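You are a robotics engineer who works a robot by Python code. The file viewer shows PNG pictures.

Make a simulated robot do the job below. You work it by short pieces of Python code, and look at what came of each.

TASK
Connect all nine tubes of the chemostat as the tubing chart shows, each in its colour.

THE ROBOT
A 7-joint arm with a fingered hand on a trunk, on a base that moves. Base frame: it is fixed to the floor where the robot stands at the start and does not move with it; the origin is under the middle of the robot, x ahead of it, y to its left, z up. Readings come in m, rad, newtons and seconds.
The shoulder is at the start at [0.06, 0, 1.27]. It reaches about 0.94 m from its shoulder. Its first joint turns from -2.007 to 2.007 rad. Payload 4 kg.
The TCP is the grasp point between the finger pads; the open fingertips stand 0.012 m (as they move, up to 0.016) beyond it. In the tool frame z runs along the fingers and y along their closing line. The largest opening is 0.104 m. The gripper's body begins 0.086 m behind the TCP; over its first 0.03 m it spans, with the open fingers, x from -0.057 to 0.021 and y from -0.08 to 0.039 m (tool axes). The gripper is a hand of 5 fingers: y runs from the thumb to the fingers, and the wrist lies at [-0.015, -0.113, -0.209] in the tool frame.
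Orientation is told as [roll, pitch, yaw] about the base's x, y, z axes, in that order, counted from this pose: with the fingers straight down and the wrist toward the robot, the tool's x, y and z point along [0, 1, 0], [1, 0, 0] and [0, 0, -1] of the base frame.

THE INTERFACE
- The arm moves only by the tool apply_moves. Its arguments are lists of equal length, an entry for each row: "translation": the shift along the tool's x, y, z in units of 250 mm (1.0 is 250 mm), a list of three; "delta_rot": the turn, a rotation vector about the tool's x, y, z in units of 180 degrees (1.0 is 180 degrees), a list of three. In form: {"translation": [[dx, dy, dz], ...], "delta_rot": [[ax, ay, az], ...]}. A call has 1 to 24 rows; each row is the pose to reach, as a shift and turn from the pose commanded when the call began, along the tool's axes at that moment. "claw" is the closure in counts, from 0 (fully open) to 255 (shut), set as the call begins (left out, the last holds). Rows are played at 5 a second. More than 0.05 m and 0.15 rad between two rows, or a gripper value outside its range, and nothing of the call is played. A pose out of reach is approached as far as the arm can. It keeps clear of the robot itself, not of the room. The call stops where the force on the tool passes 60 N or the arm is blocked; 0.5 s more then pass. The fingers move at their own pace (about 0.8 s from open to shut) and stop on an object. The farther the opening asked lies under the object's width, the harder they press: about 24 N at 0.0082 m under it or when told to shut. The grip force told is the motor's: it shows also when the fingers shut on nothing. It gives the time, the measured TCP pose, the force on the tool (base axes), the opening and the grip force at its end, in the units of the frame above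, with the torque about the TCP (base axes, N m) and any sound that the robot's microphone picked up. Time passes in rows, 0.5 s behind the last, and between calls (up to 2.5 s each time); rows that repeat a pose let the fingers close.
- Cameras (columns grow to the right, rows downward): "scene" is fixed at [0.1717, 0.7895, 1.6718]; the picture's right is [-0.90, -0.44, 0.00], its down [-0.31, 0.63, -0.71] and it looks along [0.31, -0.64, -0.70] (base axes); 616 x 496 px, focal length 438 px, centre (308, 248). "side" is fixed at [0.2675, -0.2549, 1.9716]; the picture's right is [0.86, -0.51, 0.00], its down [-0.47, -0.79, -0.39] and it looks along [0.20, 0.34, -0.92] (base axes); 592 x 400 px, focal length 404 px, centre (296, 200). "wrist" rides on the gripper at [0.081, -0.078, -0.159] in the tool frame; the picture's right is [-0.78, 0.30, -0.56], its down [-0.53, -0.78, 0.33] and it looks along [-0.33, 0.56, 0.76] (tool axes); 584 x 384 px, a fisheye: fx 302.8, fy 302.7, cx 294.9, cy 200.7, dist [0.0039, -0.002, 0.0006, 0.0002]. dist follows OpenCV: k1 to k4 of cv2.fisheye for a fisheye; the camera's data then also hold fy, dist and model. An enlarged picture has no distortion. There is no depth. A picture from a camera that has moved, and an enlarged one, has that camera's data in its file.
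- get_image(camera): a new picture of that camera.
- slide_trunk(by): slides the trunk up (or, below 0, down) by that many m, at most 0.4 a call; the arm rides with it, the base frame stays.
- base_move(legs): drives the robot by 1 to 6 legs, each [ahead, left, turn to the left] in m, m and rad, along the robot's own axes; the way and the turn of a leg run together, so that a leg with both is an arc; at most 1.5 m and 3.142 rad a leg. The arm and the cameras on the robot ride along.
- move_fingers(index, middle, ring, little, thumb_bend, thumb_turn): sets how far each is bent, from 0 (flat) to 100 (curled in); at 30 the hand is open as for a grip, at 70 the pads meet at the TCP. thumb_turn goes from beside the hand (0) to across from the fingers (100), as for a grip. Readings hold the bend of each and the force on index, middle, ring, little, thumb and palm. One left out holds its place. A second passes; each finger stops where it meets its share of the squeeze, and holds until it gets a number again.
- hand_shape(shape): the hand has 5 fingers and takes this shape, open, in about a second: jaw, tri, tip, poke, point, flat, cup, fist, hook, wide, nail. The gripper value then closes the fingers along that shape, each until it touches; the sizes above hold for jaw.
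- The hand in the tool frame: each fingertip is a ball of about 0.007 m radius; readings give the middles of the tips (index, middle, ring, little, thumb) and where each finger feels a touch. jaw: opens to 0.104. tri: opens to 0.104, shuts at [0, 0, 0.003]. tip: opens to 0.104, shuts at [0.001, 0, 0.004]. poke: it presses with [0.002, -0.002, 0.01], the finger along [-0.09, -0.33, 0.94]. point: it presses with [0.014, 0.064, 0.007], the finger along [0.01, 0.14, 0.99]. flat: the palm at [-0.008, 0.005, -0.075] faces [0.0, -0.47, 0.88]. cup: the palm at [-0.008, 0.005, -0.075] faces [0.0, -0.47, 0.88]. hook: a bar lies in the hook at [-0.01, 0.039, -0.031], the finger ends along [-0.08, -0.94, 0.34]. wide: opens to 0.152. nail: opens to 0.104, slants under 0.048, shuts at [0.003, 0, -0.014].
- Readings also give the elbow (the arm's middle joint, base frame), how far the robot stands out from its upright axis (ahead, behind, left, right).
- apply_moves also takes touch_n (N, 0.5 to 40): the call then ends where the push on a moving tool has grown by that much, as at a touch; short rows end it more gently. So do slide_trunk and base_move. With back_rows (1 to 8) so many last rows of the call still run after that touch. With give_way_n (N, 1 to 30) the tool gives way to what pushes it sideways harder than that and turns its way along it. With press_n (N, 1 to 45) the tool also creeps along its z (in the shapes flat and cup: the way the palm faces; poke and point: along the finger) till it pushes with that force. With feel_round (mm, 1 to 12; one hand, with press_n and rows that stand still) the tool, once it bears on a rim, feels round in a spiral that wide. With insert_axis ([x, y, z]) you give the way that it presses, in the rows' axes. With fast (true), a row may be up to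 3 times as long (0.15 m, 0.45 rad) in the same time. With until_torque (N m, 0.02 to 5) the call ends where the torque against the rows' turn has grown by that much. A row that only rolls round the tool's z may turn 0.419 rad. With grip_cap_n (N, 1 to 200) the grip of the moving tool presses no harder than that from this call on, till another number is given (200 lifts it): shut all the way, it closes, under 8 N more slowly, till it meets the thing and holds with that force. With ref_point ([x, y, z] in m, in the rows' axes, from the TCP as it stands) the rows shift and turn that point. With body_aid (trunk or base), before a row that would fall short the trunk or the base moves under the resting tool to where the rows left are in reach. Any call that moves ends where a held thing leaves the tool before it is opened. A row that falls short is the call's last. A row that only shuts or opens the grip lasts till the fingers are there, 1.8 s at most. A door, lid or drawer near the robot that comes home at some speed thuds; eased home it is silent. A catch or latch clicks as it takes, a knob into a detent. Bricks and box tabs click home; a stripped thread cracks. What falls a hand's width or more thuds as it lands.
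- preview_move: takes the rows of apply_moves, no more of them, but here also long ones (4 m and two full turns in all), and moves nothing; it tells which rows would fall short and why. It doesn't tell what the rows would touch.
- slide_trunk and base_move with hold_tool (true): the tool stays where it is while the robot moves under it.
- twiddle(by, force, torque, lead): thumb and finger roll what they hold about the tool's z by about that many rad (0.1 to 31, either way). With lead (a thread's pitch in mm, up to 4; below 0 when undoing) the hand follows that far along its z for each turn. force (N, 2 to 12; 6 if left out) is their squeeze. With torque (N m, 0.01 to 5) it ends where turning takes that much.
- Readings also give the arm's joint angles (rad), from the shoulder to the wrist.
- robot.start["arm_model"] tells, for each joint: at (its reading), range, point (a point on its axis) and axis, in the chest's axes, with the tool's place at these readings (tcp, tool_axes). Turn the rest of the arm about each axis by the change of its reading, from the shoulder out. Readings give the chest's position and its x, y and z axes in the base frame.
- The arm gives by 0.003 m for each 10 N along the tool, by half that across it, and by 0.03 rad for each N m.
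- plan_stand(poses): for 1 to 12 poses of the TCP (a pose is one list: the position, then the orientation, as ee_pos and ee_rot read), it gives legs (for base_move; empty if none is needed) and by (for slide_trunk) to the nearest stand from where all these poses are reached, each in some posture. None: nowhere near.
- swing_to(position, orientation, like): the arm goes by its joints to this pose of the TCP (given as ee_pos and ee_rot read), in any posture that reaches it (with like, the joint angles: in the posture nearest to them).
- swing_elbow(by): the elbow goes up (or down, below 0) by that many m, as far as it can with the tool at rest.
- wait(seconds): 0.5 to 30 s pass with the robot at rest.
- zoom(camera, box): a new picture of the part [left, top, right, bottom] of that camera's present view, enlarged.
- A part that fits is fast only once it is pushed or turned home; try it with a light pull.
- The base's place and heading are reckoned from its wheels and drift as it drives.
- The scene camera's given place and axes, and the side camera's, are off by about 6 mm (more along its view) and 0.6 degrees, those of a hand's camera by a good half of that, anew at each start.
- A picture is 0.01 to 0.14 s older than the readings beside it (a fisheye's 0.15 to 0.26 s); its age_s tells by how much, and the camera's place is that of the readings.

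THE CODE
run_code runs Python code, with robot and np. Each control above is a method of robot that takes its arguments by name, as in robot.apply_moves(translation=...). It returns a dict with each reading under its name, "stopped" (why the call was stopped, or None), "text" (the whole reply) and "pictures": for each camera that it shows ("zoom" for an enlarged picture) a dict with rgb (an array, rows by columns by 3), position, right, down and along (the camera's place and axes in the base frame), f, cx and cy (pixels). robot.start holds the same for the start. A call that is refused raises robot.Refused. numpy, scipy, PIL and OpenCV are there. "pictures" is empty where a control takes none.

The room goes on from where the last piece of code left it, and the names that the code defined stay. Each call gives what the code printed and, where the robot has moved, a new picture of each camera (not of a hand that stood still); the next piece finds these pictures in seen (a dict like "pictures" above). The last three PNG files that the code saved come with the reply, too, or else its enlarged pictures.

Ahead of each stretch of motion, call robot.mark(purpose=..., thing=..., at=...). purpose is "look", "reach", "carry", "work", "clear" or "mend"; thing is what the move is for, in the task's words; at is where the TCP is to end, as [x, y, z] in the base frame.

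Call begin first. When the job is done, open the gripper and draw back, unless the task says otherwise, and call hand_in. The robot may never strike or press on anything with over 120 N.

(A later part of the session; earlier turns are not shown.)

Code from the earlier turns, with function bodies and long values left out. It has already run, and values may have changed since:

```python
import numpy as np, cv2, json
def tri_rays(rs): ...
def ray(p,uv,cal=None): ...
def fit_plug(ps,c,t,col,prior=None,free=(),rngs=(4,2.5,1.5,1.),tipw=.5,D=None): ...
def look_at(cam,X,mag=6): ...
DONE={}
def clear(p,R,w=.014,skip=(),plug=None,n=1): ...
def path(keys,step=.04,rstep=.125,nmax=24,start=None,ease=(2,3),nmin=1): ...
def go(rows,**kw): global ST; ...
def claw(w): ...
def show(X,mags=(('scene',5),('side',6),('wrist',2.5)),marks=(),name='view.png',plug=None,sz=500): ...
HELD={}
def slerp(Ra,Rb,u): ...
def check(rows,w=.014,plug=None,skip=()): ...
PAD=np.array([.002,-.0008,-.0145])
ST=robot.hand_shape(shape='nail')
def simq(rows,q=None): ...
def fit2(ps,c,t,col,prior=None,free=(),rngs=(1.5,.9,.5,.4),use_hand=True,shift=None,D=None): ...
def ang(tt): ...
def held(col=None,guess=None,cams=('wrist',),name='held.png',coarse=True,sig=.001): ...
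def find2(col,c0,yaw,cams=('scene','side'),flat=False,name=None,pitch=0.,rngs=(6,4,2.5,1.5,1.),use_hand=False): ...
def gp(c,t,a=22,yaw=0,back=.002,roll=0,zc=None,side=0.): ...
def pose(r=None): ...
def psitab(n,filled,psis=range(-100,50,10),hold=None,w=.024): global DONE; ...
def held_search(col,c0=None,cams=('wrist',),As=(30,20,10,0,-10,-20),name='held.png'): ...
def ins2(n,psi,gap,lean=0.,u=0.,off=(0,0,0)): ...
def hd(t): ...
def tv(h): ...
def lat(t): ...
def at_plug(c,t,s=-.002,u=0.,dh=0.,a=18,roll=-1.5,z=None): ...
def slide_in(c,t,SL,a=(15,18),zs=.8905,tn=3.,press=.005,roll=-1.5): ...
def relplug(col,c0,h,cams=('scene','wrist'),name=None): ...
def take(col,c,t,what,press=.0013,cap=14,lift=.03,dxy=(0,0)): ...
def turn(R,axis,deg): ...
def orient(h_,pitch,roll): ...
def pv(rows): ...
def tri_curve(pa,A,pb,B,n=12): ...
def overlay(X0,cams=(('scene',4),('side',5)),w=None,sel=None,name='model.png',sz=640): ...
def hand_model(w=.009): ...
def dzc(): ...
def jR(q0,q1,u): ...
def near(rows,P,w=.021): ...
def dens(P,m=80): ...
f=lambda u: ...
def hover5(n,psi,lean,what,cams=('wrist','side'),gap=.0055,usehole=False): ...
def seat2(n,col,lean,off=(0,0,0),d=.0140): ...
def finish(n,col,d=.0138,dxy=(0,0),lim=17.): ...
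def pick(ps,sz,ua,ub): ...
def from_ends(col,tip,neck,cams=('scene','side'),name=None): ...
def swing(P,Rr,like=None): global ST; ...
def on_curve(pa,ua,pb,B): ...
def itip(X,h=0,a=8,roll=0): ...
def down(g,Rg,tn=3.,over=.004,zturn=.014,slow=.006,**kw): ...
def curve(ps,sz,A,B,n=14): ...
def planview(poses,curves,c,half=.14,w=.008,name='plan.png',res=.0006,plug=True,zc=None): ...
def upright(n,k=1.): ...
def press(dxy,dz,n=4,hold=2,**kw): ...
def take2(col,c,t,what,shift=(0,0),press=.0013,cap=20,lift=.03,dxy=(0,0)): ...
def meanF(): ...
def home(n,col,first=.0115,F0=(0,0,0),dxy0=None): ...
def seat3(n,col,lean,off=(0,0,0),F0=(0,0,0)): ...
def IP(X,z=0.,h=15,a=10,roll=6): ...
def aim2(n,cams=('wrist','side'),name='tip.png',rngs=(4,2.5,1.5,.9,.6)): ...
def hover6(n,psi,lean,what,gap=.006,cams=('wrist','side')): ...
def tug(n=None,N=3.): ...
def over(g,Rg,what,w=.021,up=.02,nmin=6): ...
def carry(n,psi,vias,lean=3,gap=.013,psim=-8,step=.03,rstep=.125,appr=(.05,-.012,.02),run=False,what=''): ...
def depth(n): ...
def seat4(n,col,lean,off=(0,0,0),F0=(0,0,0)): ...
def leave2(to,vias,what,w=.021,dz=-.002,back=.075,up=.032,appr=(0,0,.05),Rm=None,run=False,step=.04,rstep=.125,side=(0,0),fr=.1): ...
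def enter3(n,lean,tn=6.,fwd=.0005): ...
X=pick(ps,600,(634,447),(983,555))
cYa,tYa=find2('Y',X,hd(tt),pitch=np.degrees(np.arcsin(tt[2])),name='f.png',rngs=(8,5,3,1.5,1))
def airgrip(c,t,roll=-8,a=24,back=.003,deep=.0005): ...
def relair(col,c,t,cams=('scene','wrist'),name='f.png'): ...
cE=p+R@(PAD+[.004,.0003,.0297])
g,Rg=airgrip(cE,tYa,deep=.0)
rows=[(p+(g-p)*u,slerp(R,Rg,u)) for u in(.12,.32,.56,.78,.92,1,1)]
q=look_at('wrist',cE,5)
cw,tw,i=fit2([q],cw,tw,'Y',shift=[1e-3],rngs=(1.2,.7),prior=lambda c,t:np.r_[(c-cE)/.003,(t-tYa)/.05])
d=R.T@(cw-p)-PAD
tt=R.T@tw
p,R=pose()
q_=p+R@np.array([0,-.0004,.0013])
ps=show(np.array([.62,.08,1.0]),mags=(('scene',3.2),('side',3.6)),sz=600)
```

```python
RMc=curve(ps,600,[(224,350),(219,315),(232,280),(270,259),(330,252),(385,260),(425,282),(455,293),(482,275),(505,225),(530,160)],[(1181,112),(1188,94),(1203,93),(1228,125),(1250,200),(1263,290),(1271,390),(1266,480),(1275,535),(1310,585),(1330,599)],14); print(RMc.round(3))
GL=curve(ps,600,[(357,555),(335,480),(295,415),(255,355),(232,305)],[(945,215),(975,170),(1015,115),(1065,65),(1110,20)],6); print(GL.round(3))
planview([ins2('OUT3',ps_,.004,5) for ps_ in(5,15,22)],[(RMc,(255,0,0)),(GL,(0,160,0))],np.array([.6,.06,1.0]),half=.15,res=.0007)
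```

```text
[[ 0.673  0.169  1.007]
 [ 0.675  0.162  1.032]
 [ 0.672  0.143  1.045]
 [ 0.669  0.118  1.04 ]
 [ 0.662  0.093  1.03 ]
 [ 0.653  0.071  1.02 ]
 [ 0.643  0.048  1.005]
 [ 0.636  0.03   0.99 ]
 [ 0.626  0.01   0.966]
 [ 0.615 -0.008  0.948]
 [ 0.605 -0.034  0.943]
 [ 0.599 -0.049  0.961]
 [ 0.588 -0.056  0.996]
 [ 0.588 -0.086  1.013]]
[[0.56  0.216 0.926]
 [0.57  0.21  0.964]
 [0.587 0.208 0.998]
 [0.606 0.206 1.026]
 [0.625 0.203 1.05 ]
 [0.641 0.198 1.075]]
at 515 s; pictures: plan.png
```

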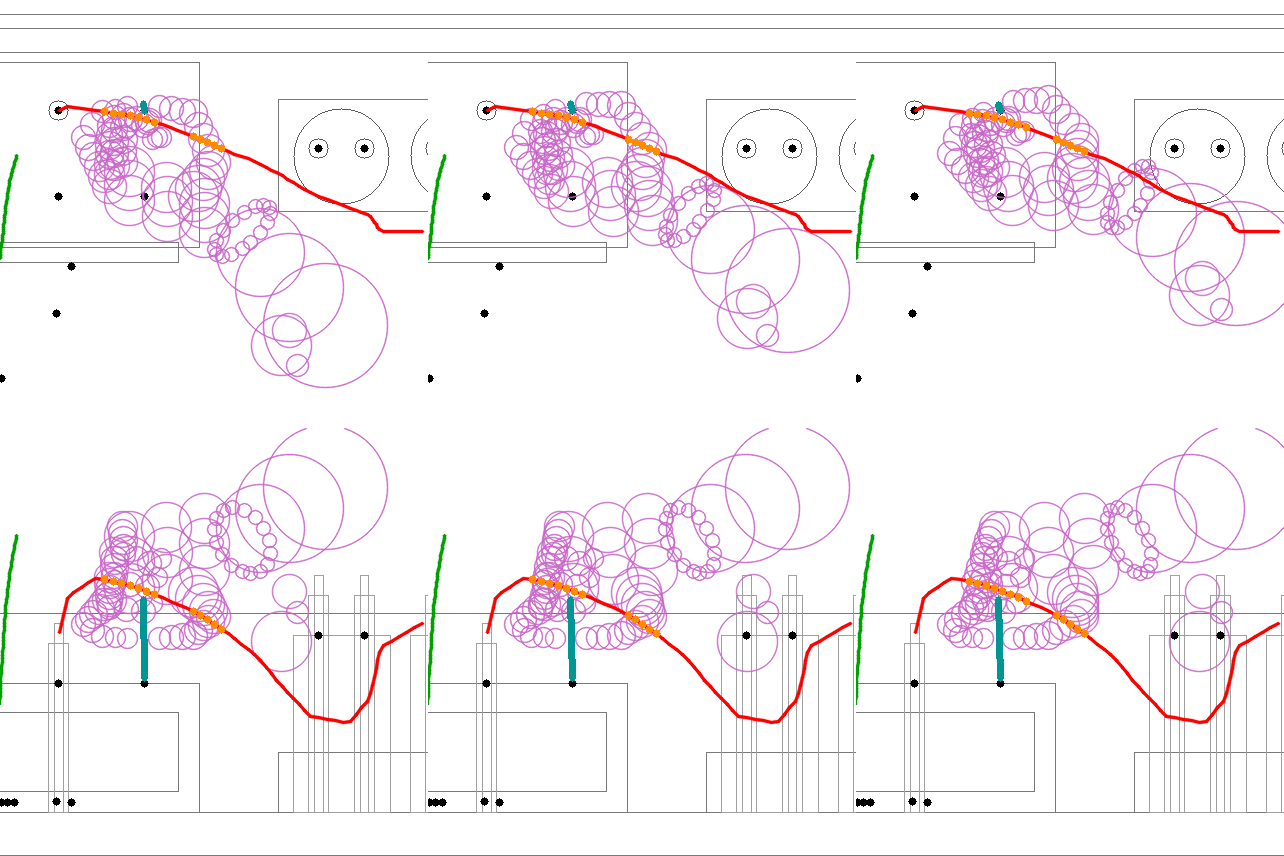

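```python
p,R=pose(); pl=(HELD['c'],HELD['t']); h,Rh=ins2('OUT3',12,.012,3); s=np.array([.575,.10,1.03])
keys=[(np.array([.30,-.165,.93]),R),(np.array([.37,-.085,1.03]),slerp(R,Rh,.15)),(np.array([.47,.06,1.06]),slerp(R,Rh,.6)),(s,slerp(R,Rh,.9))]
rows=path(keys,step=.028,rstep=.1,ease=(3,2)); ok=check(rows,w=.008,plug=pl); qs,_=simq(rows); print(qs[::3].round(2)); print([int(clear(*r,.008,plug=pl)[0]*1000) for r in rows])
```

```text
rows 22 steps [0.027 0.047] least 0 (0.0211, 'table', 'lPIP') end (0.0408, 'pump', 'ptip') forearm (0.085, 'table') qend [-0.17  0.68 -0.37  2.01 -1.22 -1.18 -0.63] ik 0.0001
   ['every row is in reach']
[[ 0.48  1.22 -0.59  1.87 -1.97 -1.41 -0.83]
 [ 0.43  1.06 -0.66  1.96 -2.05 -1.46 -0.78]
 [ 0.32  0.82 -0.73  2.05 -2.13 -1.52 -0.65]
 [ 0.17  0.61 -0.74  2.12 -2.09 -1.51 -0.49]
 [ 0.02  0.48 -0.67  2.18 -1.93 -1.4  -0.4 ]
 [-0.1   0.45 -0.56  2.2  -1.68 -1.27 -0.42]
 [-0.16  0.57 -0.43  2.12 -1.39 -1.2  -0.54]
 [-0.17  0.68 -0.37  2.01 -1.22 -1.18 -0.63]]
[21, 24, 35, 37, 48, 66, 80, 93, 105, 117, 128, 137, 144, 148, 150, 151, 131, 107, 84, 61, 47, 40]
at 515 s; pictures: scene, wrist, side
```

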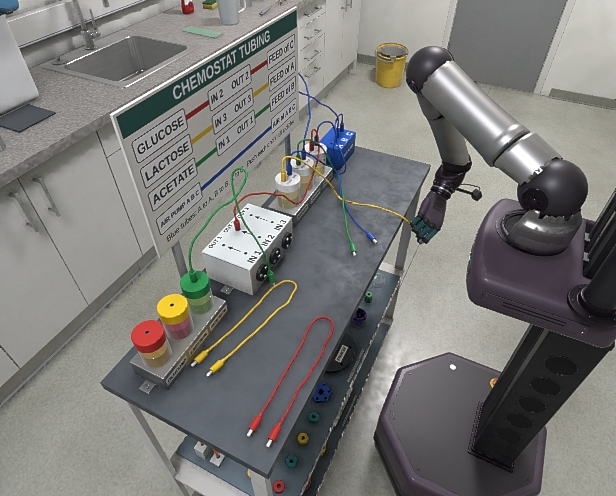

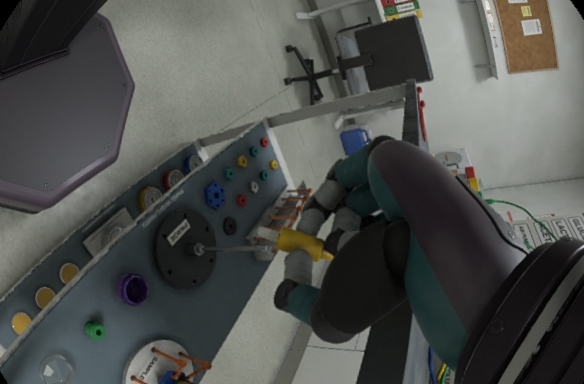

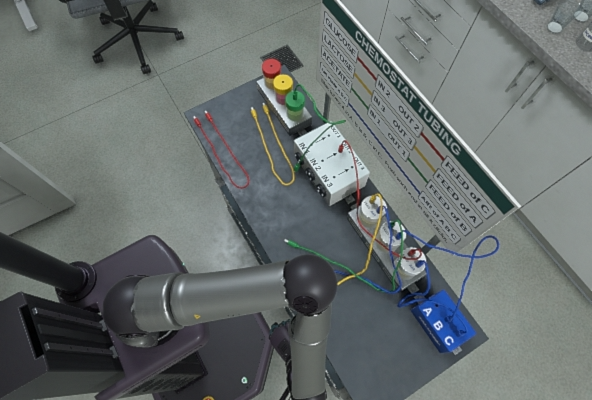

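```python
robot.mark(purpose='carry',thing='yellow tube end to pump OUT 3',at=s.tolist()); go(rows)
held_search('Y',name=None,As=(30,22,14,6)); ps=show(np.array([.54,-.02,.97]),mags=(('scene',2.8),('side',2.4)),sz=580)
```

```text
t 520.0 stop None pos [0.5758, 0.1007, 1.0309] F [-0.2, 0.1, 0.0] T [0.04, 0.0, -0.01] w 0.007 grip 19.7 ff [16.7, 0.0, 0.1, 0.1, 17.0, 0.1]
  q [-0.225, 0.689, -0.429, 2.018, -1.203, -1.21, -0.613] elbow [0.2773, 0.0497, 1.4462] trunk [-0.755, 0.235] tips [0.0049, 0.0089, -0.0138] [0.0025, -0.0114, -0.0156]
  > touch: [[0.0043, 0.0049, -0.0134], -, -, -, [0.0028, -0.0071, -0.0154]]
  > joints allow a turn about the tool's z of: [6.283, -3.84]
  > stops so far: 1
  off [0.0993 0.5497 0.9599] [-0.06  0.16 -0.18]
held [  5.6  -1.3 -13.8] a,side (np.float64(22.1), np.float64(1.8)) pinch at -2.2 miss [-0.1  0.1  0.1] inl 51 71 shift [[0.0, 0.0]] | world tip [0.557  0.0968 1.0085] tilt [-9.1  2. ]
at 523 s; pictures: scene, wrist, side, view.png
```

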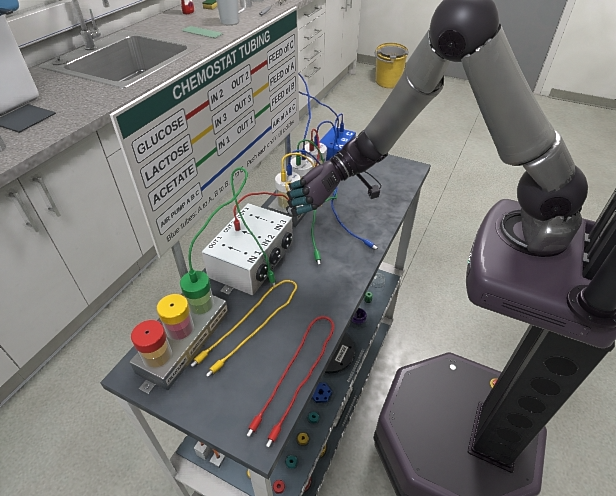

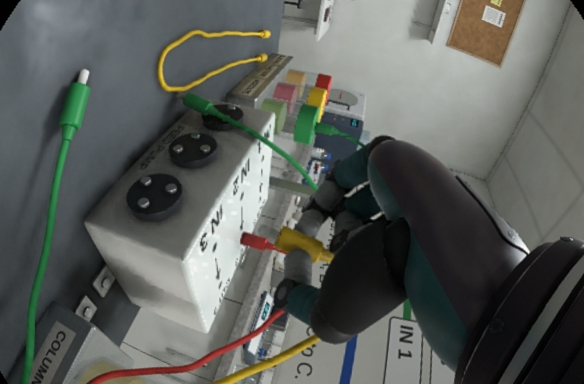

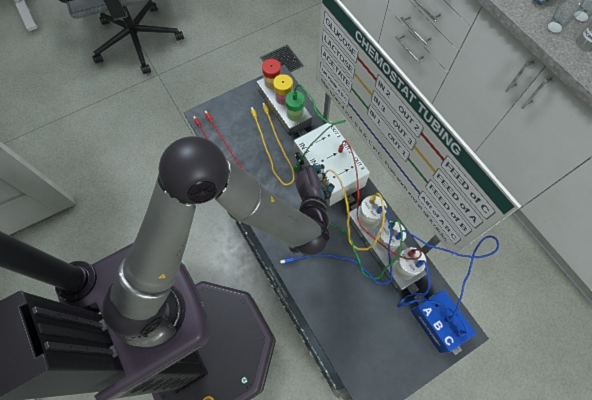

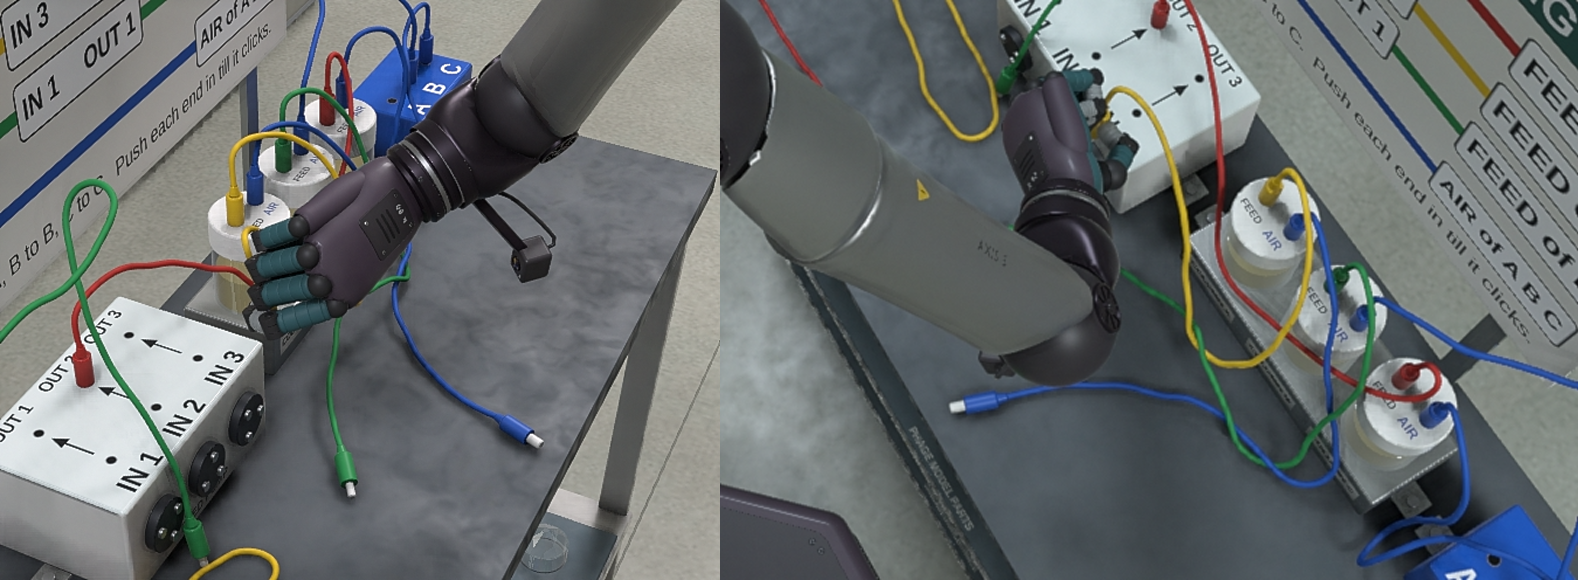

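```python
p,R=pose(); pl=(HELD['c'],HELD['t']); h,Rh=ins2('OUT3',12,.007,2)
rows=path([(h+[-.055,-.008,.014],slerp(R,Rh,.8)),(h+[-.012,-.002,.004],Rh),(h,Rh)],step=.016,rstep=.06,ease=(1,3)); rows+=[rows[-1]]
print([clear(*r,.008,plug=pl) for r in rows[::2]])
if check(rows,w=.008,plug=pl):
    robot.mark(purpose='carry',thing='yellow tube end to pump OUT 3',at=h.tolist()); go(rows)
    e=aim2('OUT3'); ps=show(np.array([.62,.04,.99]),mags=(('scene',3.5),('side',3.5)),sz=520)
```

```text
[(0.0375, 'pump', 'ptip'), (0.0277, 'pump', 'ptip'), (0.0201, 'pump', 'ptip'), (0.013, 'pump', 'ptip'), (0.0081, 'pump', 'ptip'), (0.007, 'pump', 'ptip')]
rows 11 steps [0.015 0.025] least 9 (0.007, 'pump', 'ptip') end (0.007, 'pump', 'ptip') forearm (0.065, 'colA') qend [-0.19  0.94 -0.37  1.64 -1.12 -1.15 -0.63] ik 0.0001
   ['every row is in reach']
t 525.2 stop None pos [0.6889, 0.1115, 1.0019] F [-0.8, 0.2, -0.4] T [0.03, 0.0, -0.02] w 0.0064 grip 20.1 ff [18.5, 0.0, 0.1, 0.1, 18.4, 0.0]
  q [-0.194, 0.939, -0.372, 1.644, -1.114, -1.161, -0.63] elbow [0.3357, 0.0545, 1.3827] trunk [-0.755, 0.235] tips [0.0049, 0.0089, -0.0138] [0.0025, -0.0114, -0.0156]
  > touch: [[0.0038, 0.0053, -0.0133], -, -, -, [0.0032, -0.0069, -0.0166]]
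  > joints allow a turn about the tool's z of: [5.585, -3.491]
  > stops so far: 1
  off [ 0.357  -1.8962 -0.365 ] [ 0.1   0.08 -0.14]
held [  5.4  -0.9 -13.1] a,side (np.float64(17.8), np.float64(-2.1)) pinch at -2.2 miss [ 0.2 -0.3 -0.8] inl 68 76 shift [[-0.0, 0.0]] | world tip [0.6721 0.1056 0.9776] tilt [-5.3 -5. ]
all views: moved [0.  0.  0.8] points [73, 20] inl 85 93 shift [[-0.7, -0.3], [0.0, -0.1]]
a,side (np.float64(18.0), np.float64(-2.1)) tip to port mm [ 0.5  3.2 -7.5] tilt [-5.1 -4.9]
at 528 s; pictures: scene, wrist, side, tip.png, view.png
```

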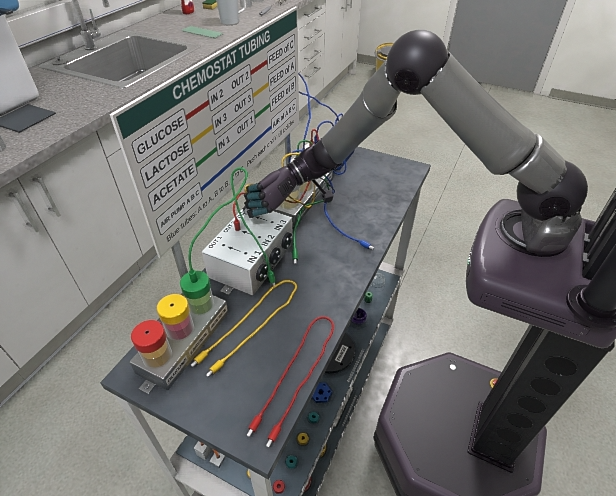

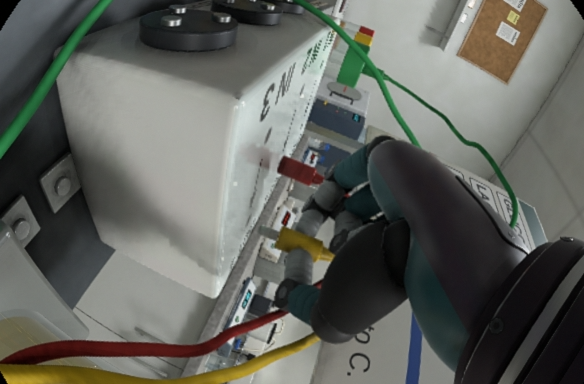

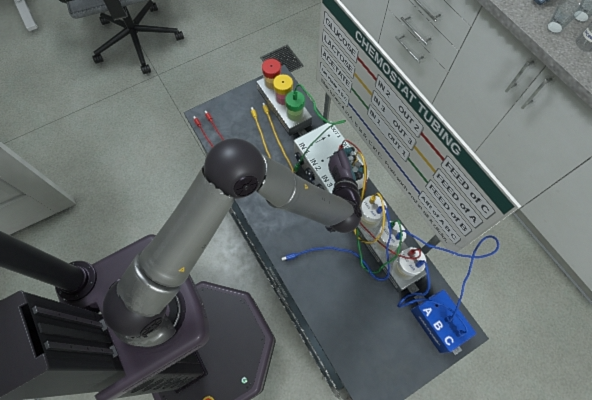

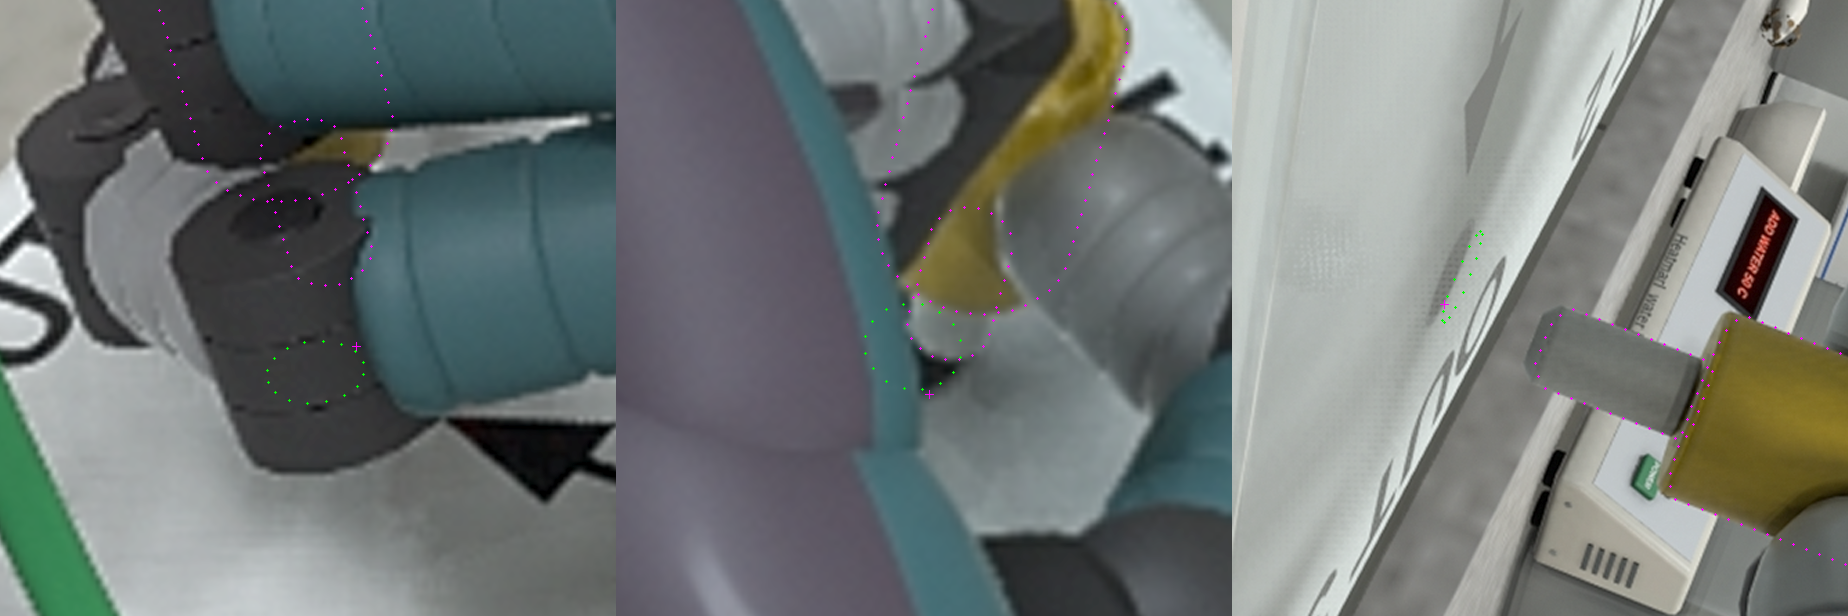

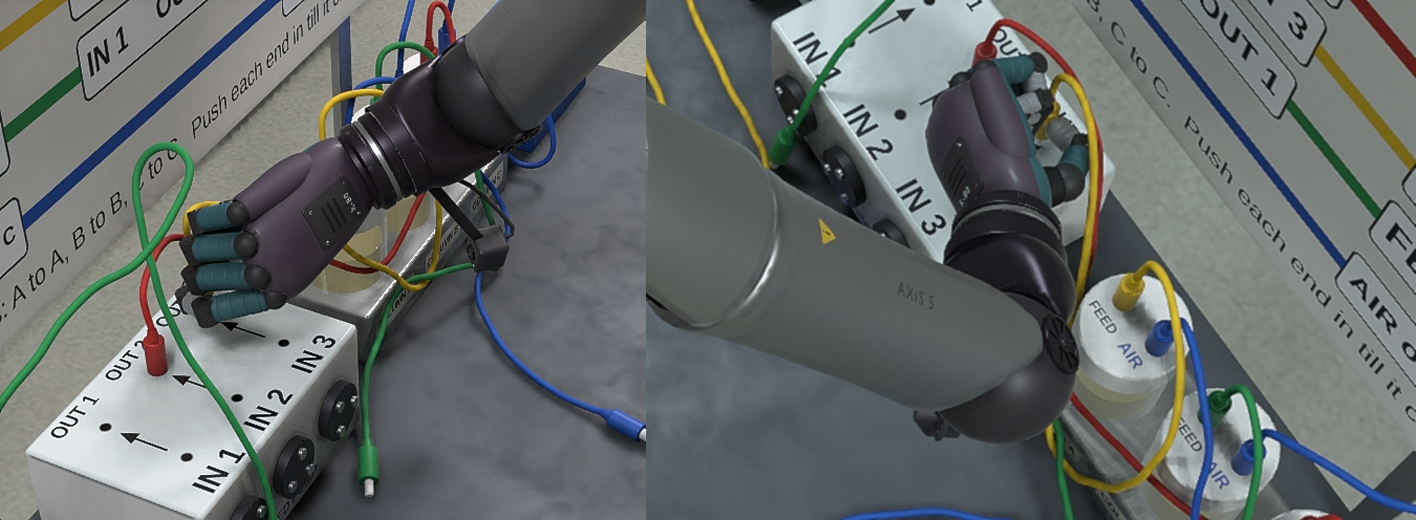

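```python
print(clear(*ins2('OUT3',12,-.013,4,1),.021,n=3))
ok=seat4('OUT3','Y',4)
```

```text
[(0.006, 'pump', 'ttip'), (0.0116, 'plugOUT2', 'iDIP'), (0.0156, 'neckOUT2', 'iDIP')]
t 530.0 stop stopped in row 9: the force on the tool changed by as much as was asked; the commanded pose now lies on the row's line, as far along as the tool got pos [0.6865, 0.1138, 0.9887] F [-0.5, -0.3, -1.1] T [0.01, -0.06, -0.02] w 0.0064 grip 20.2 ff [18.6, 0.0, 0.0, 0.0, 19.0, 0.1]
  q [-0.159, 0.99, -0.335, 1.639, -1.059, -1.227, -0.677] elbow [0.3522, 0.0472, 1.3659] trunk [-0.755, 0.235] tips [0.0042, 0.0088, -0.013] [0.0025, -0.0114, -0.0156]
  > touch: [[0.0039, 0.0047, -0.014], -, -, -, [0.0032, -0.0074, -0.0158]]
  > joints allow a turn about the tool's z of: [5.061, -3.491]
  > stops so far: 1
  > stopped in row 9: the force on the tool changed by as much as was asked; the commanded pose now lies on the row's line, as far along as the tool got
  off [0.4893 0.7889 4.4387] [-0.07  0.   -0.17]
depth mm 6.2
t 531.6 stop None pos [0.6879, 0.1136, 0.9813] F [-1.3, -0.7, 12.9] T [0.03, 0.14, -0.01] w 0.0064 grip 22.2 ff [20.0, 0.0, 0.1, 0.1, 20.5, 0.0]
  q [-0.154, 1.016, -0.328, 1.627, -1.049, -1.236, -0.691] elbow [0.3561, 0.0441, 1.3618] trunk [-0.755, 0.235] tips [0.0042, 0.0088, -0.013] [0.0012, -0.0123, -0.0161]
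  > mean force: [-1.35, 0.16, 11.71]
  > touch: [[0.004, 0.0066, -0.014], -, -, -, [0.0009, -0.0073, -0.016]]
  > joints allow a turn about the tool's z of: [4.887, -3.491]
  > heard: snap
  > stops so far: 1
  off [ 0.6729 -0.209   6.2937] [ 0.3  -0.19  0.17]
  sank 8.0 ['heard: snap']
t 532.9 stop None pos [0.6867, 0.1139, 0.9822] F [0.6, 0.8, -4.3] T [0.08, -0.13, 0.0] w 0.0055 grip 21.7 ff [20.7, 0.0, 0.0, 0.0, 21.4, 0.0]
  q [-0.157, 1.002, -0.332, 1.639, -1.054, -1.23, -0.691] elbow [0.3527, 0.0435, 1.3654] trunk [-0.755, 0.235] tips [0.0042, 0.0088, -0.013] [0.0022, -0.0118, -0.0162]
  > touch: [[0.0039, 0.0055, -0.0141], -, -, -, [0.003, -0.0066, -0.0144]]
  > joints allow a turn about the tool's z of: [5.061, -3.491]
  > stops so far: 1
  off [-0.6064  0.1025 -7.7307] [-0.39  0.16 -0.16]
pull N -4.3
snapped True {'PC': 'B', 'AC': 'B', 'FC': 'R', 'ACE': 'G', 'AB': 'B', 'PB': 'B', 'OUT2': 'R', 'FB': 'G', 'AA': 'B', 'FA': 'Y', 'OUT3': 'Y'}
at 533 s; pictures: scene, wrist, side, tip.png
```

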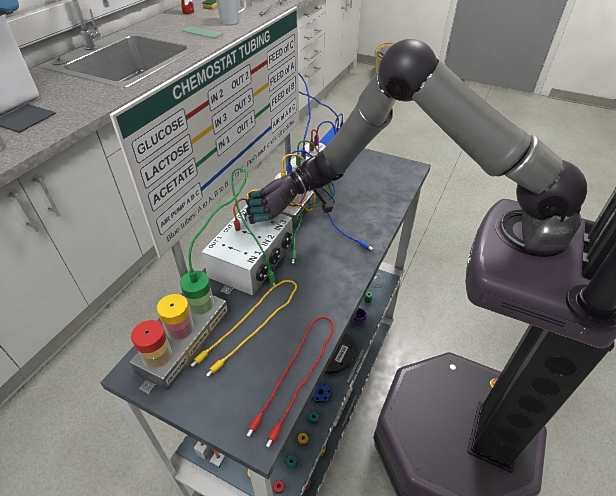

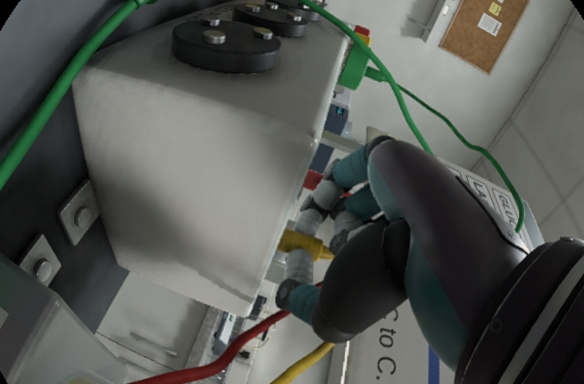

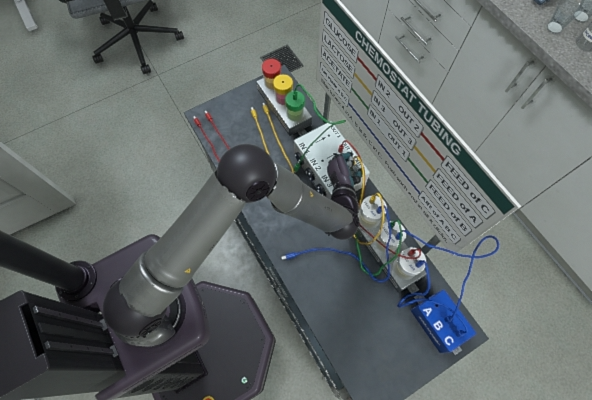

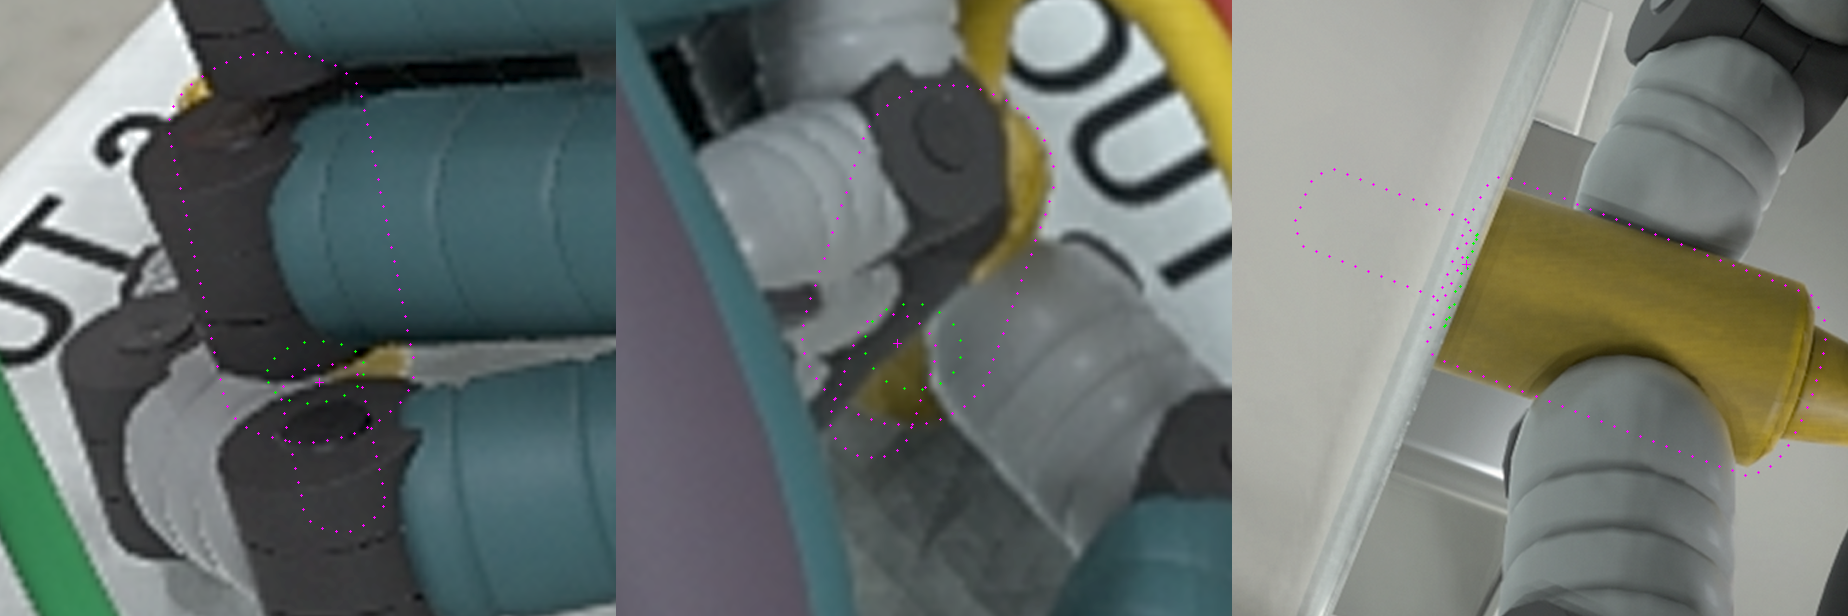

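```python
ps=show(np.array([.55,-.17,.93]),mags=(('scene',3.4),('side',2.8)),sz=600)
X=tri_rays([ray(seen['scene'],np.array([366.,245.])),ray(seen['side'],np.array([292.,256.]))])[0]; print(X)
cBa,tBa=find2('B',X[:2],-75,rngs=(14,10,6,3,1.5,1),name='f.png')
H0=dict(HELD); psitab('PA',list(DONE),psis=range(-80,0,10))
```

```text
Traceback (most recent call last):
  File "code242", line 2, in <module>
    X=tri_rays([ray(seen['scene'],np.array([366.,245.])),ray(seen['side'],np.array([292.,256.]))])[0]; print(X)
                ~~~^^^^^^^^^^^^^^^^^^^^^^^^^^^^^^^^^^^^^
  File "code9", line 13, in ray
    o,R=cpose(p,cal); return o,R@pix2n(p,uv)
        ~~~~~^^^^^^^
  File "code9", line 5, in cpose
    d=(cal or CAL)[p['cam']]; R=orth(camR(p))
                   ~^^^^^^^
KeyError: 'cam'
at 533 s; pictures: view.png
```

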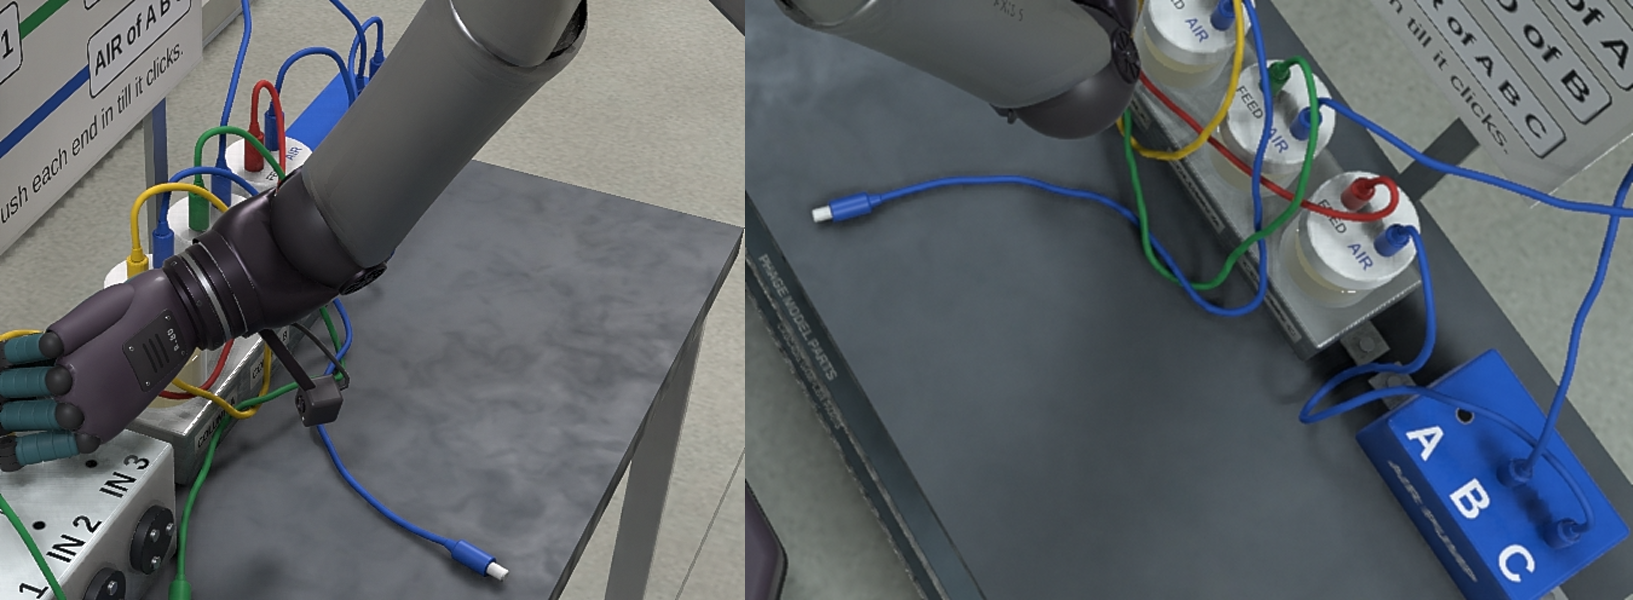

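```python
X=pick(ps,600,(474,558),(852,207)); print(X)
cBa,tBa=find2('B',X[:2],-72,rngs=(10,6,3,1.5,1),name='f.png')
psitab('PA',list(DONE),psis=range(-80,0,10))
g,Rg=gp(cBa,tBa,a=24,yaw=-3,back=.003,roll=-1.); hov=g+[0,0,.02]
rows=leave2((hov,Rg),[((.47,.03,1.05),.95)],'last blue tube end, for air pump port A',dz=-.002,back=.11,up=.04,side=(0,.01),fr=.03,step=.04)
print(min(near(rows,dens(GL),.021),key=lambda x:x[1]))
```

```text
[ 0.4062 -0.0019  0.8869]
plug [ 0.4056 -0.0011  0.8877] yaw -74.2 pitch 0.1 inl 92 117
PA ['PC', 'AC', 'FC', 'ACE', 'AB', 'PB', 'OUT2', 'FB', 'AA', 'FA', 'OUT3'] -80:-10(colC/palm) -70:-5(colC/palm) -60:0(colC/palm) -50:10 -40:14 -30:9 -20:4 -10:-1(plugPB/ttip)
rows 20 steps [0.038 0.12 ] least 0 (0.0097, 'pump', 'ttip') end (0.0197, 'table', 'ttip') forearm (0.064, 'colA') qend [-0.09  1.   -0.55  1.79 -1.98 -1.35  0.86] ik 0.0
   ['every row is in reach']
[[-0.16  1.01 -0.33  1.63 -1.05 -1.23 -0.69]
 [-0.15  0.97 -0.33  1.71 -1.06 -1.25 -0.73]
 [-0.16  0.75 -0.38  2.01 -1.14 -1.26 -0.71]
 [-0.17  0.53 -0.47  2.11 -1.47 -1.14 -0.24]
 [-0.18  0.49 -0.55  2.07 -1.77 -1.14  0.24]
 [-0.17  0.6  -0.6   1.99 -1.94 -1.23  0.59]
 [-0.13  0.83 -0.59  1.87 -2.01 -1.34  0.83]
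 [-0.09  1.   -0.55  1.79 -1.98 -1.35  0.86]]
[3, 9, 17, 29, 44, 62, 80, 98, 110, 120, 128, 132, 131, 124, 112, 95, 73, 48, 29, 19, 19]
(4, 52, 'iPIP')
at 533 s; pictures: scene, wrist, side, f.png
```

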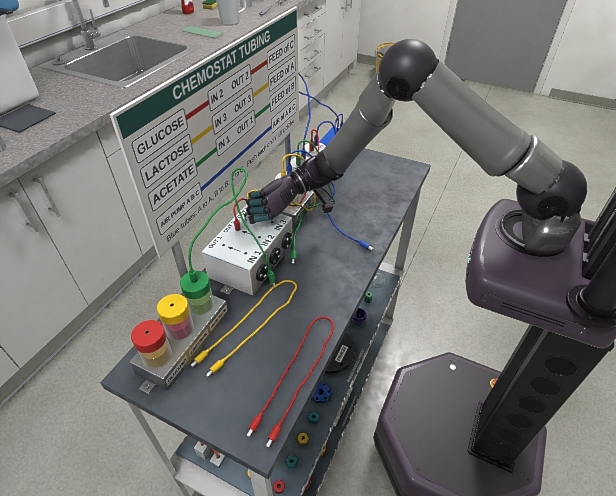

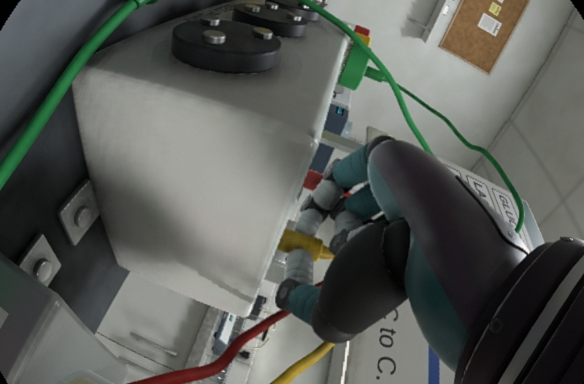

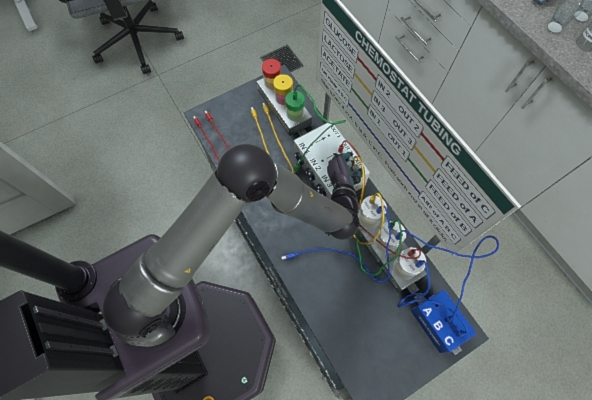

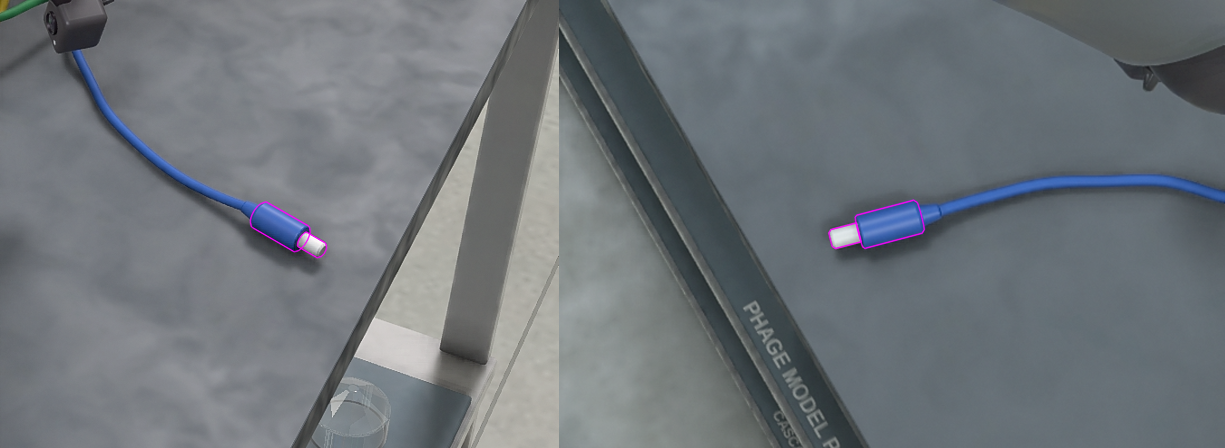

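```python
robot.mark(purpose='reach',thing='last blue tube end, for air pump port A',at=g.tolist()); go(rows,claw=claw(.021))
cBa,tBa=find2('B',cBa,hd(tBa),cams=('scene','wrist'),rngs=(12,8,5,3,1.5,1)); cBa,tBa=relplug('B',cBa,hd(tBa),name='f.png')
```

```text
t 537.8 stop None pos [0.405, -0.0021, 0.8939] F [-0.2, 0.1, 1.1] T [-0.03, 0.0, 0.02] w 0.0221 grip 0.0 ff [0.0, 0.1, 0.1, 0.0, 0.1, 0.0]
  q [-0.098, 1.009, -0.565, 1.794, -1.976, -1.361, 0.85] elbow [0.3528, 0.0305, 1.3621] trunk [-0.755, 0.235] tips [0.003, 0.018, -0.0142] [0.0034, -0.019, -0.015]
  > joints allow a turn about the tool's z of: [1.92, -4.538]
  > stops so far: 1
  off [-0.3954 -2.2285  0.3334] [0.12 0.08 0.35]
plug [ 0.4067 -0.003   0.8846] yaw -73.3 pitch 0.6 inl 108 118
plug [ 0.4064 -0.0018  0.8859] yaw -73.3 pitch 0.5 inl 98 118
wrist says [-1.1  0.4  0.1] heading -71.8 inl 78 84
pinch vs plug: along -4.0 lat -1.5 up 22.1  dh 0.5
at 538 s; pictures: scene, wrist, side, f.png
```

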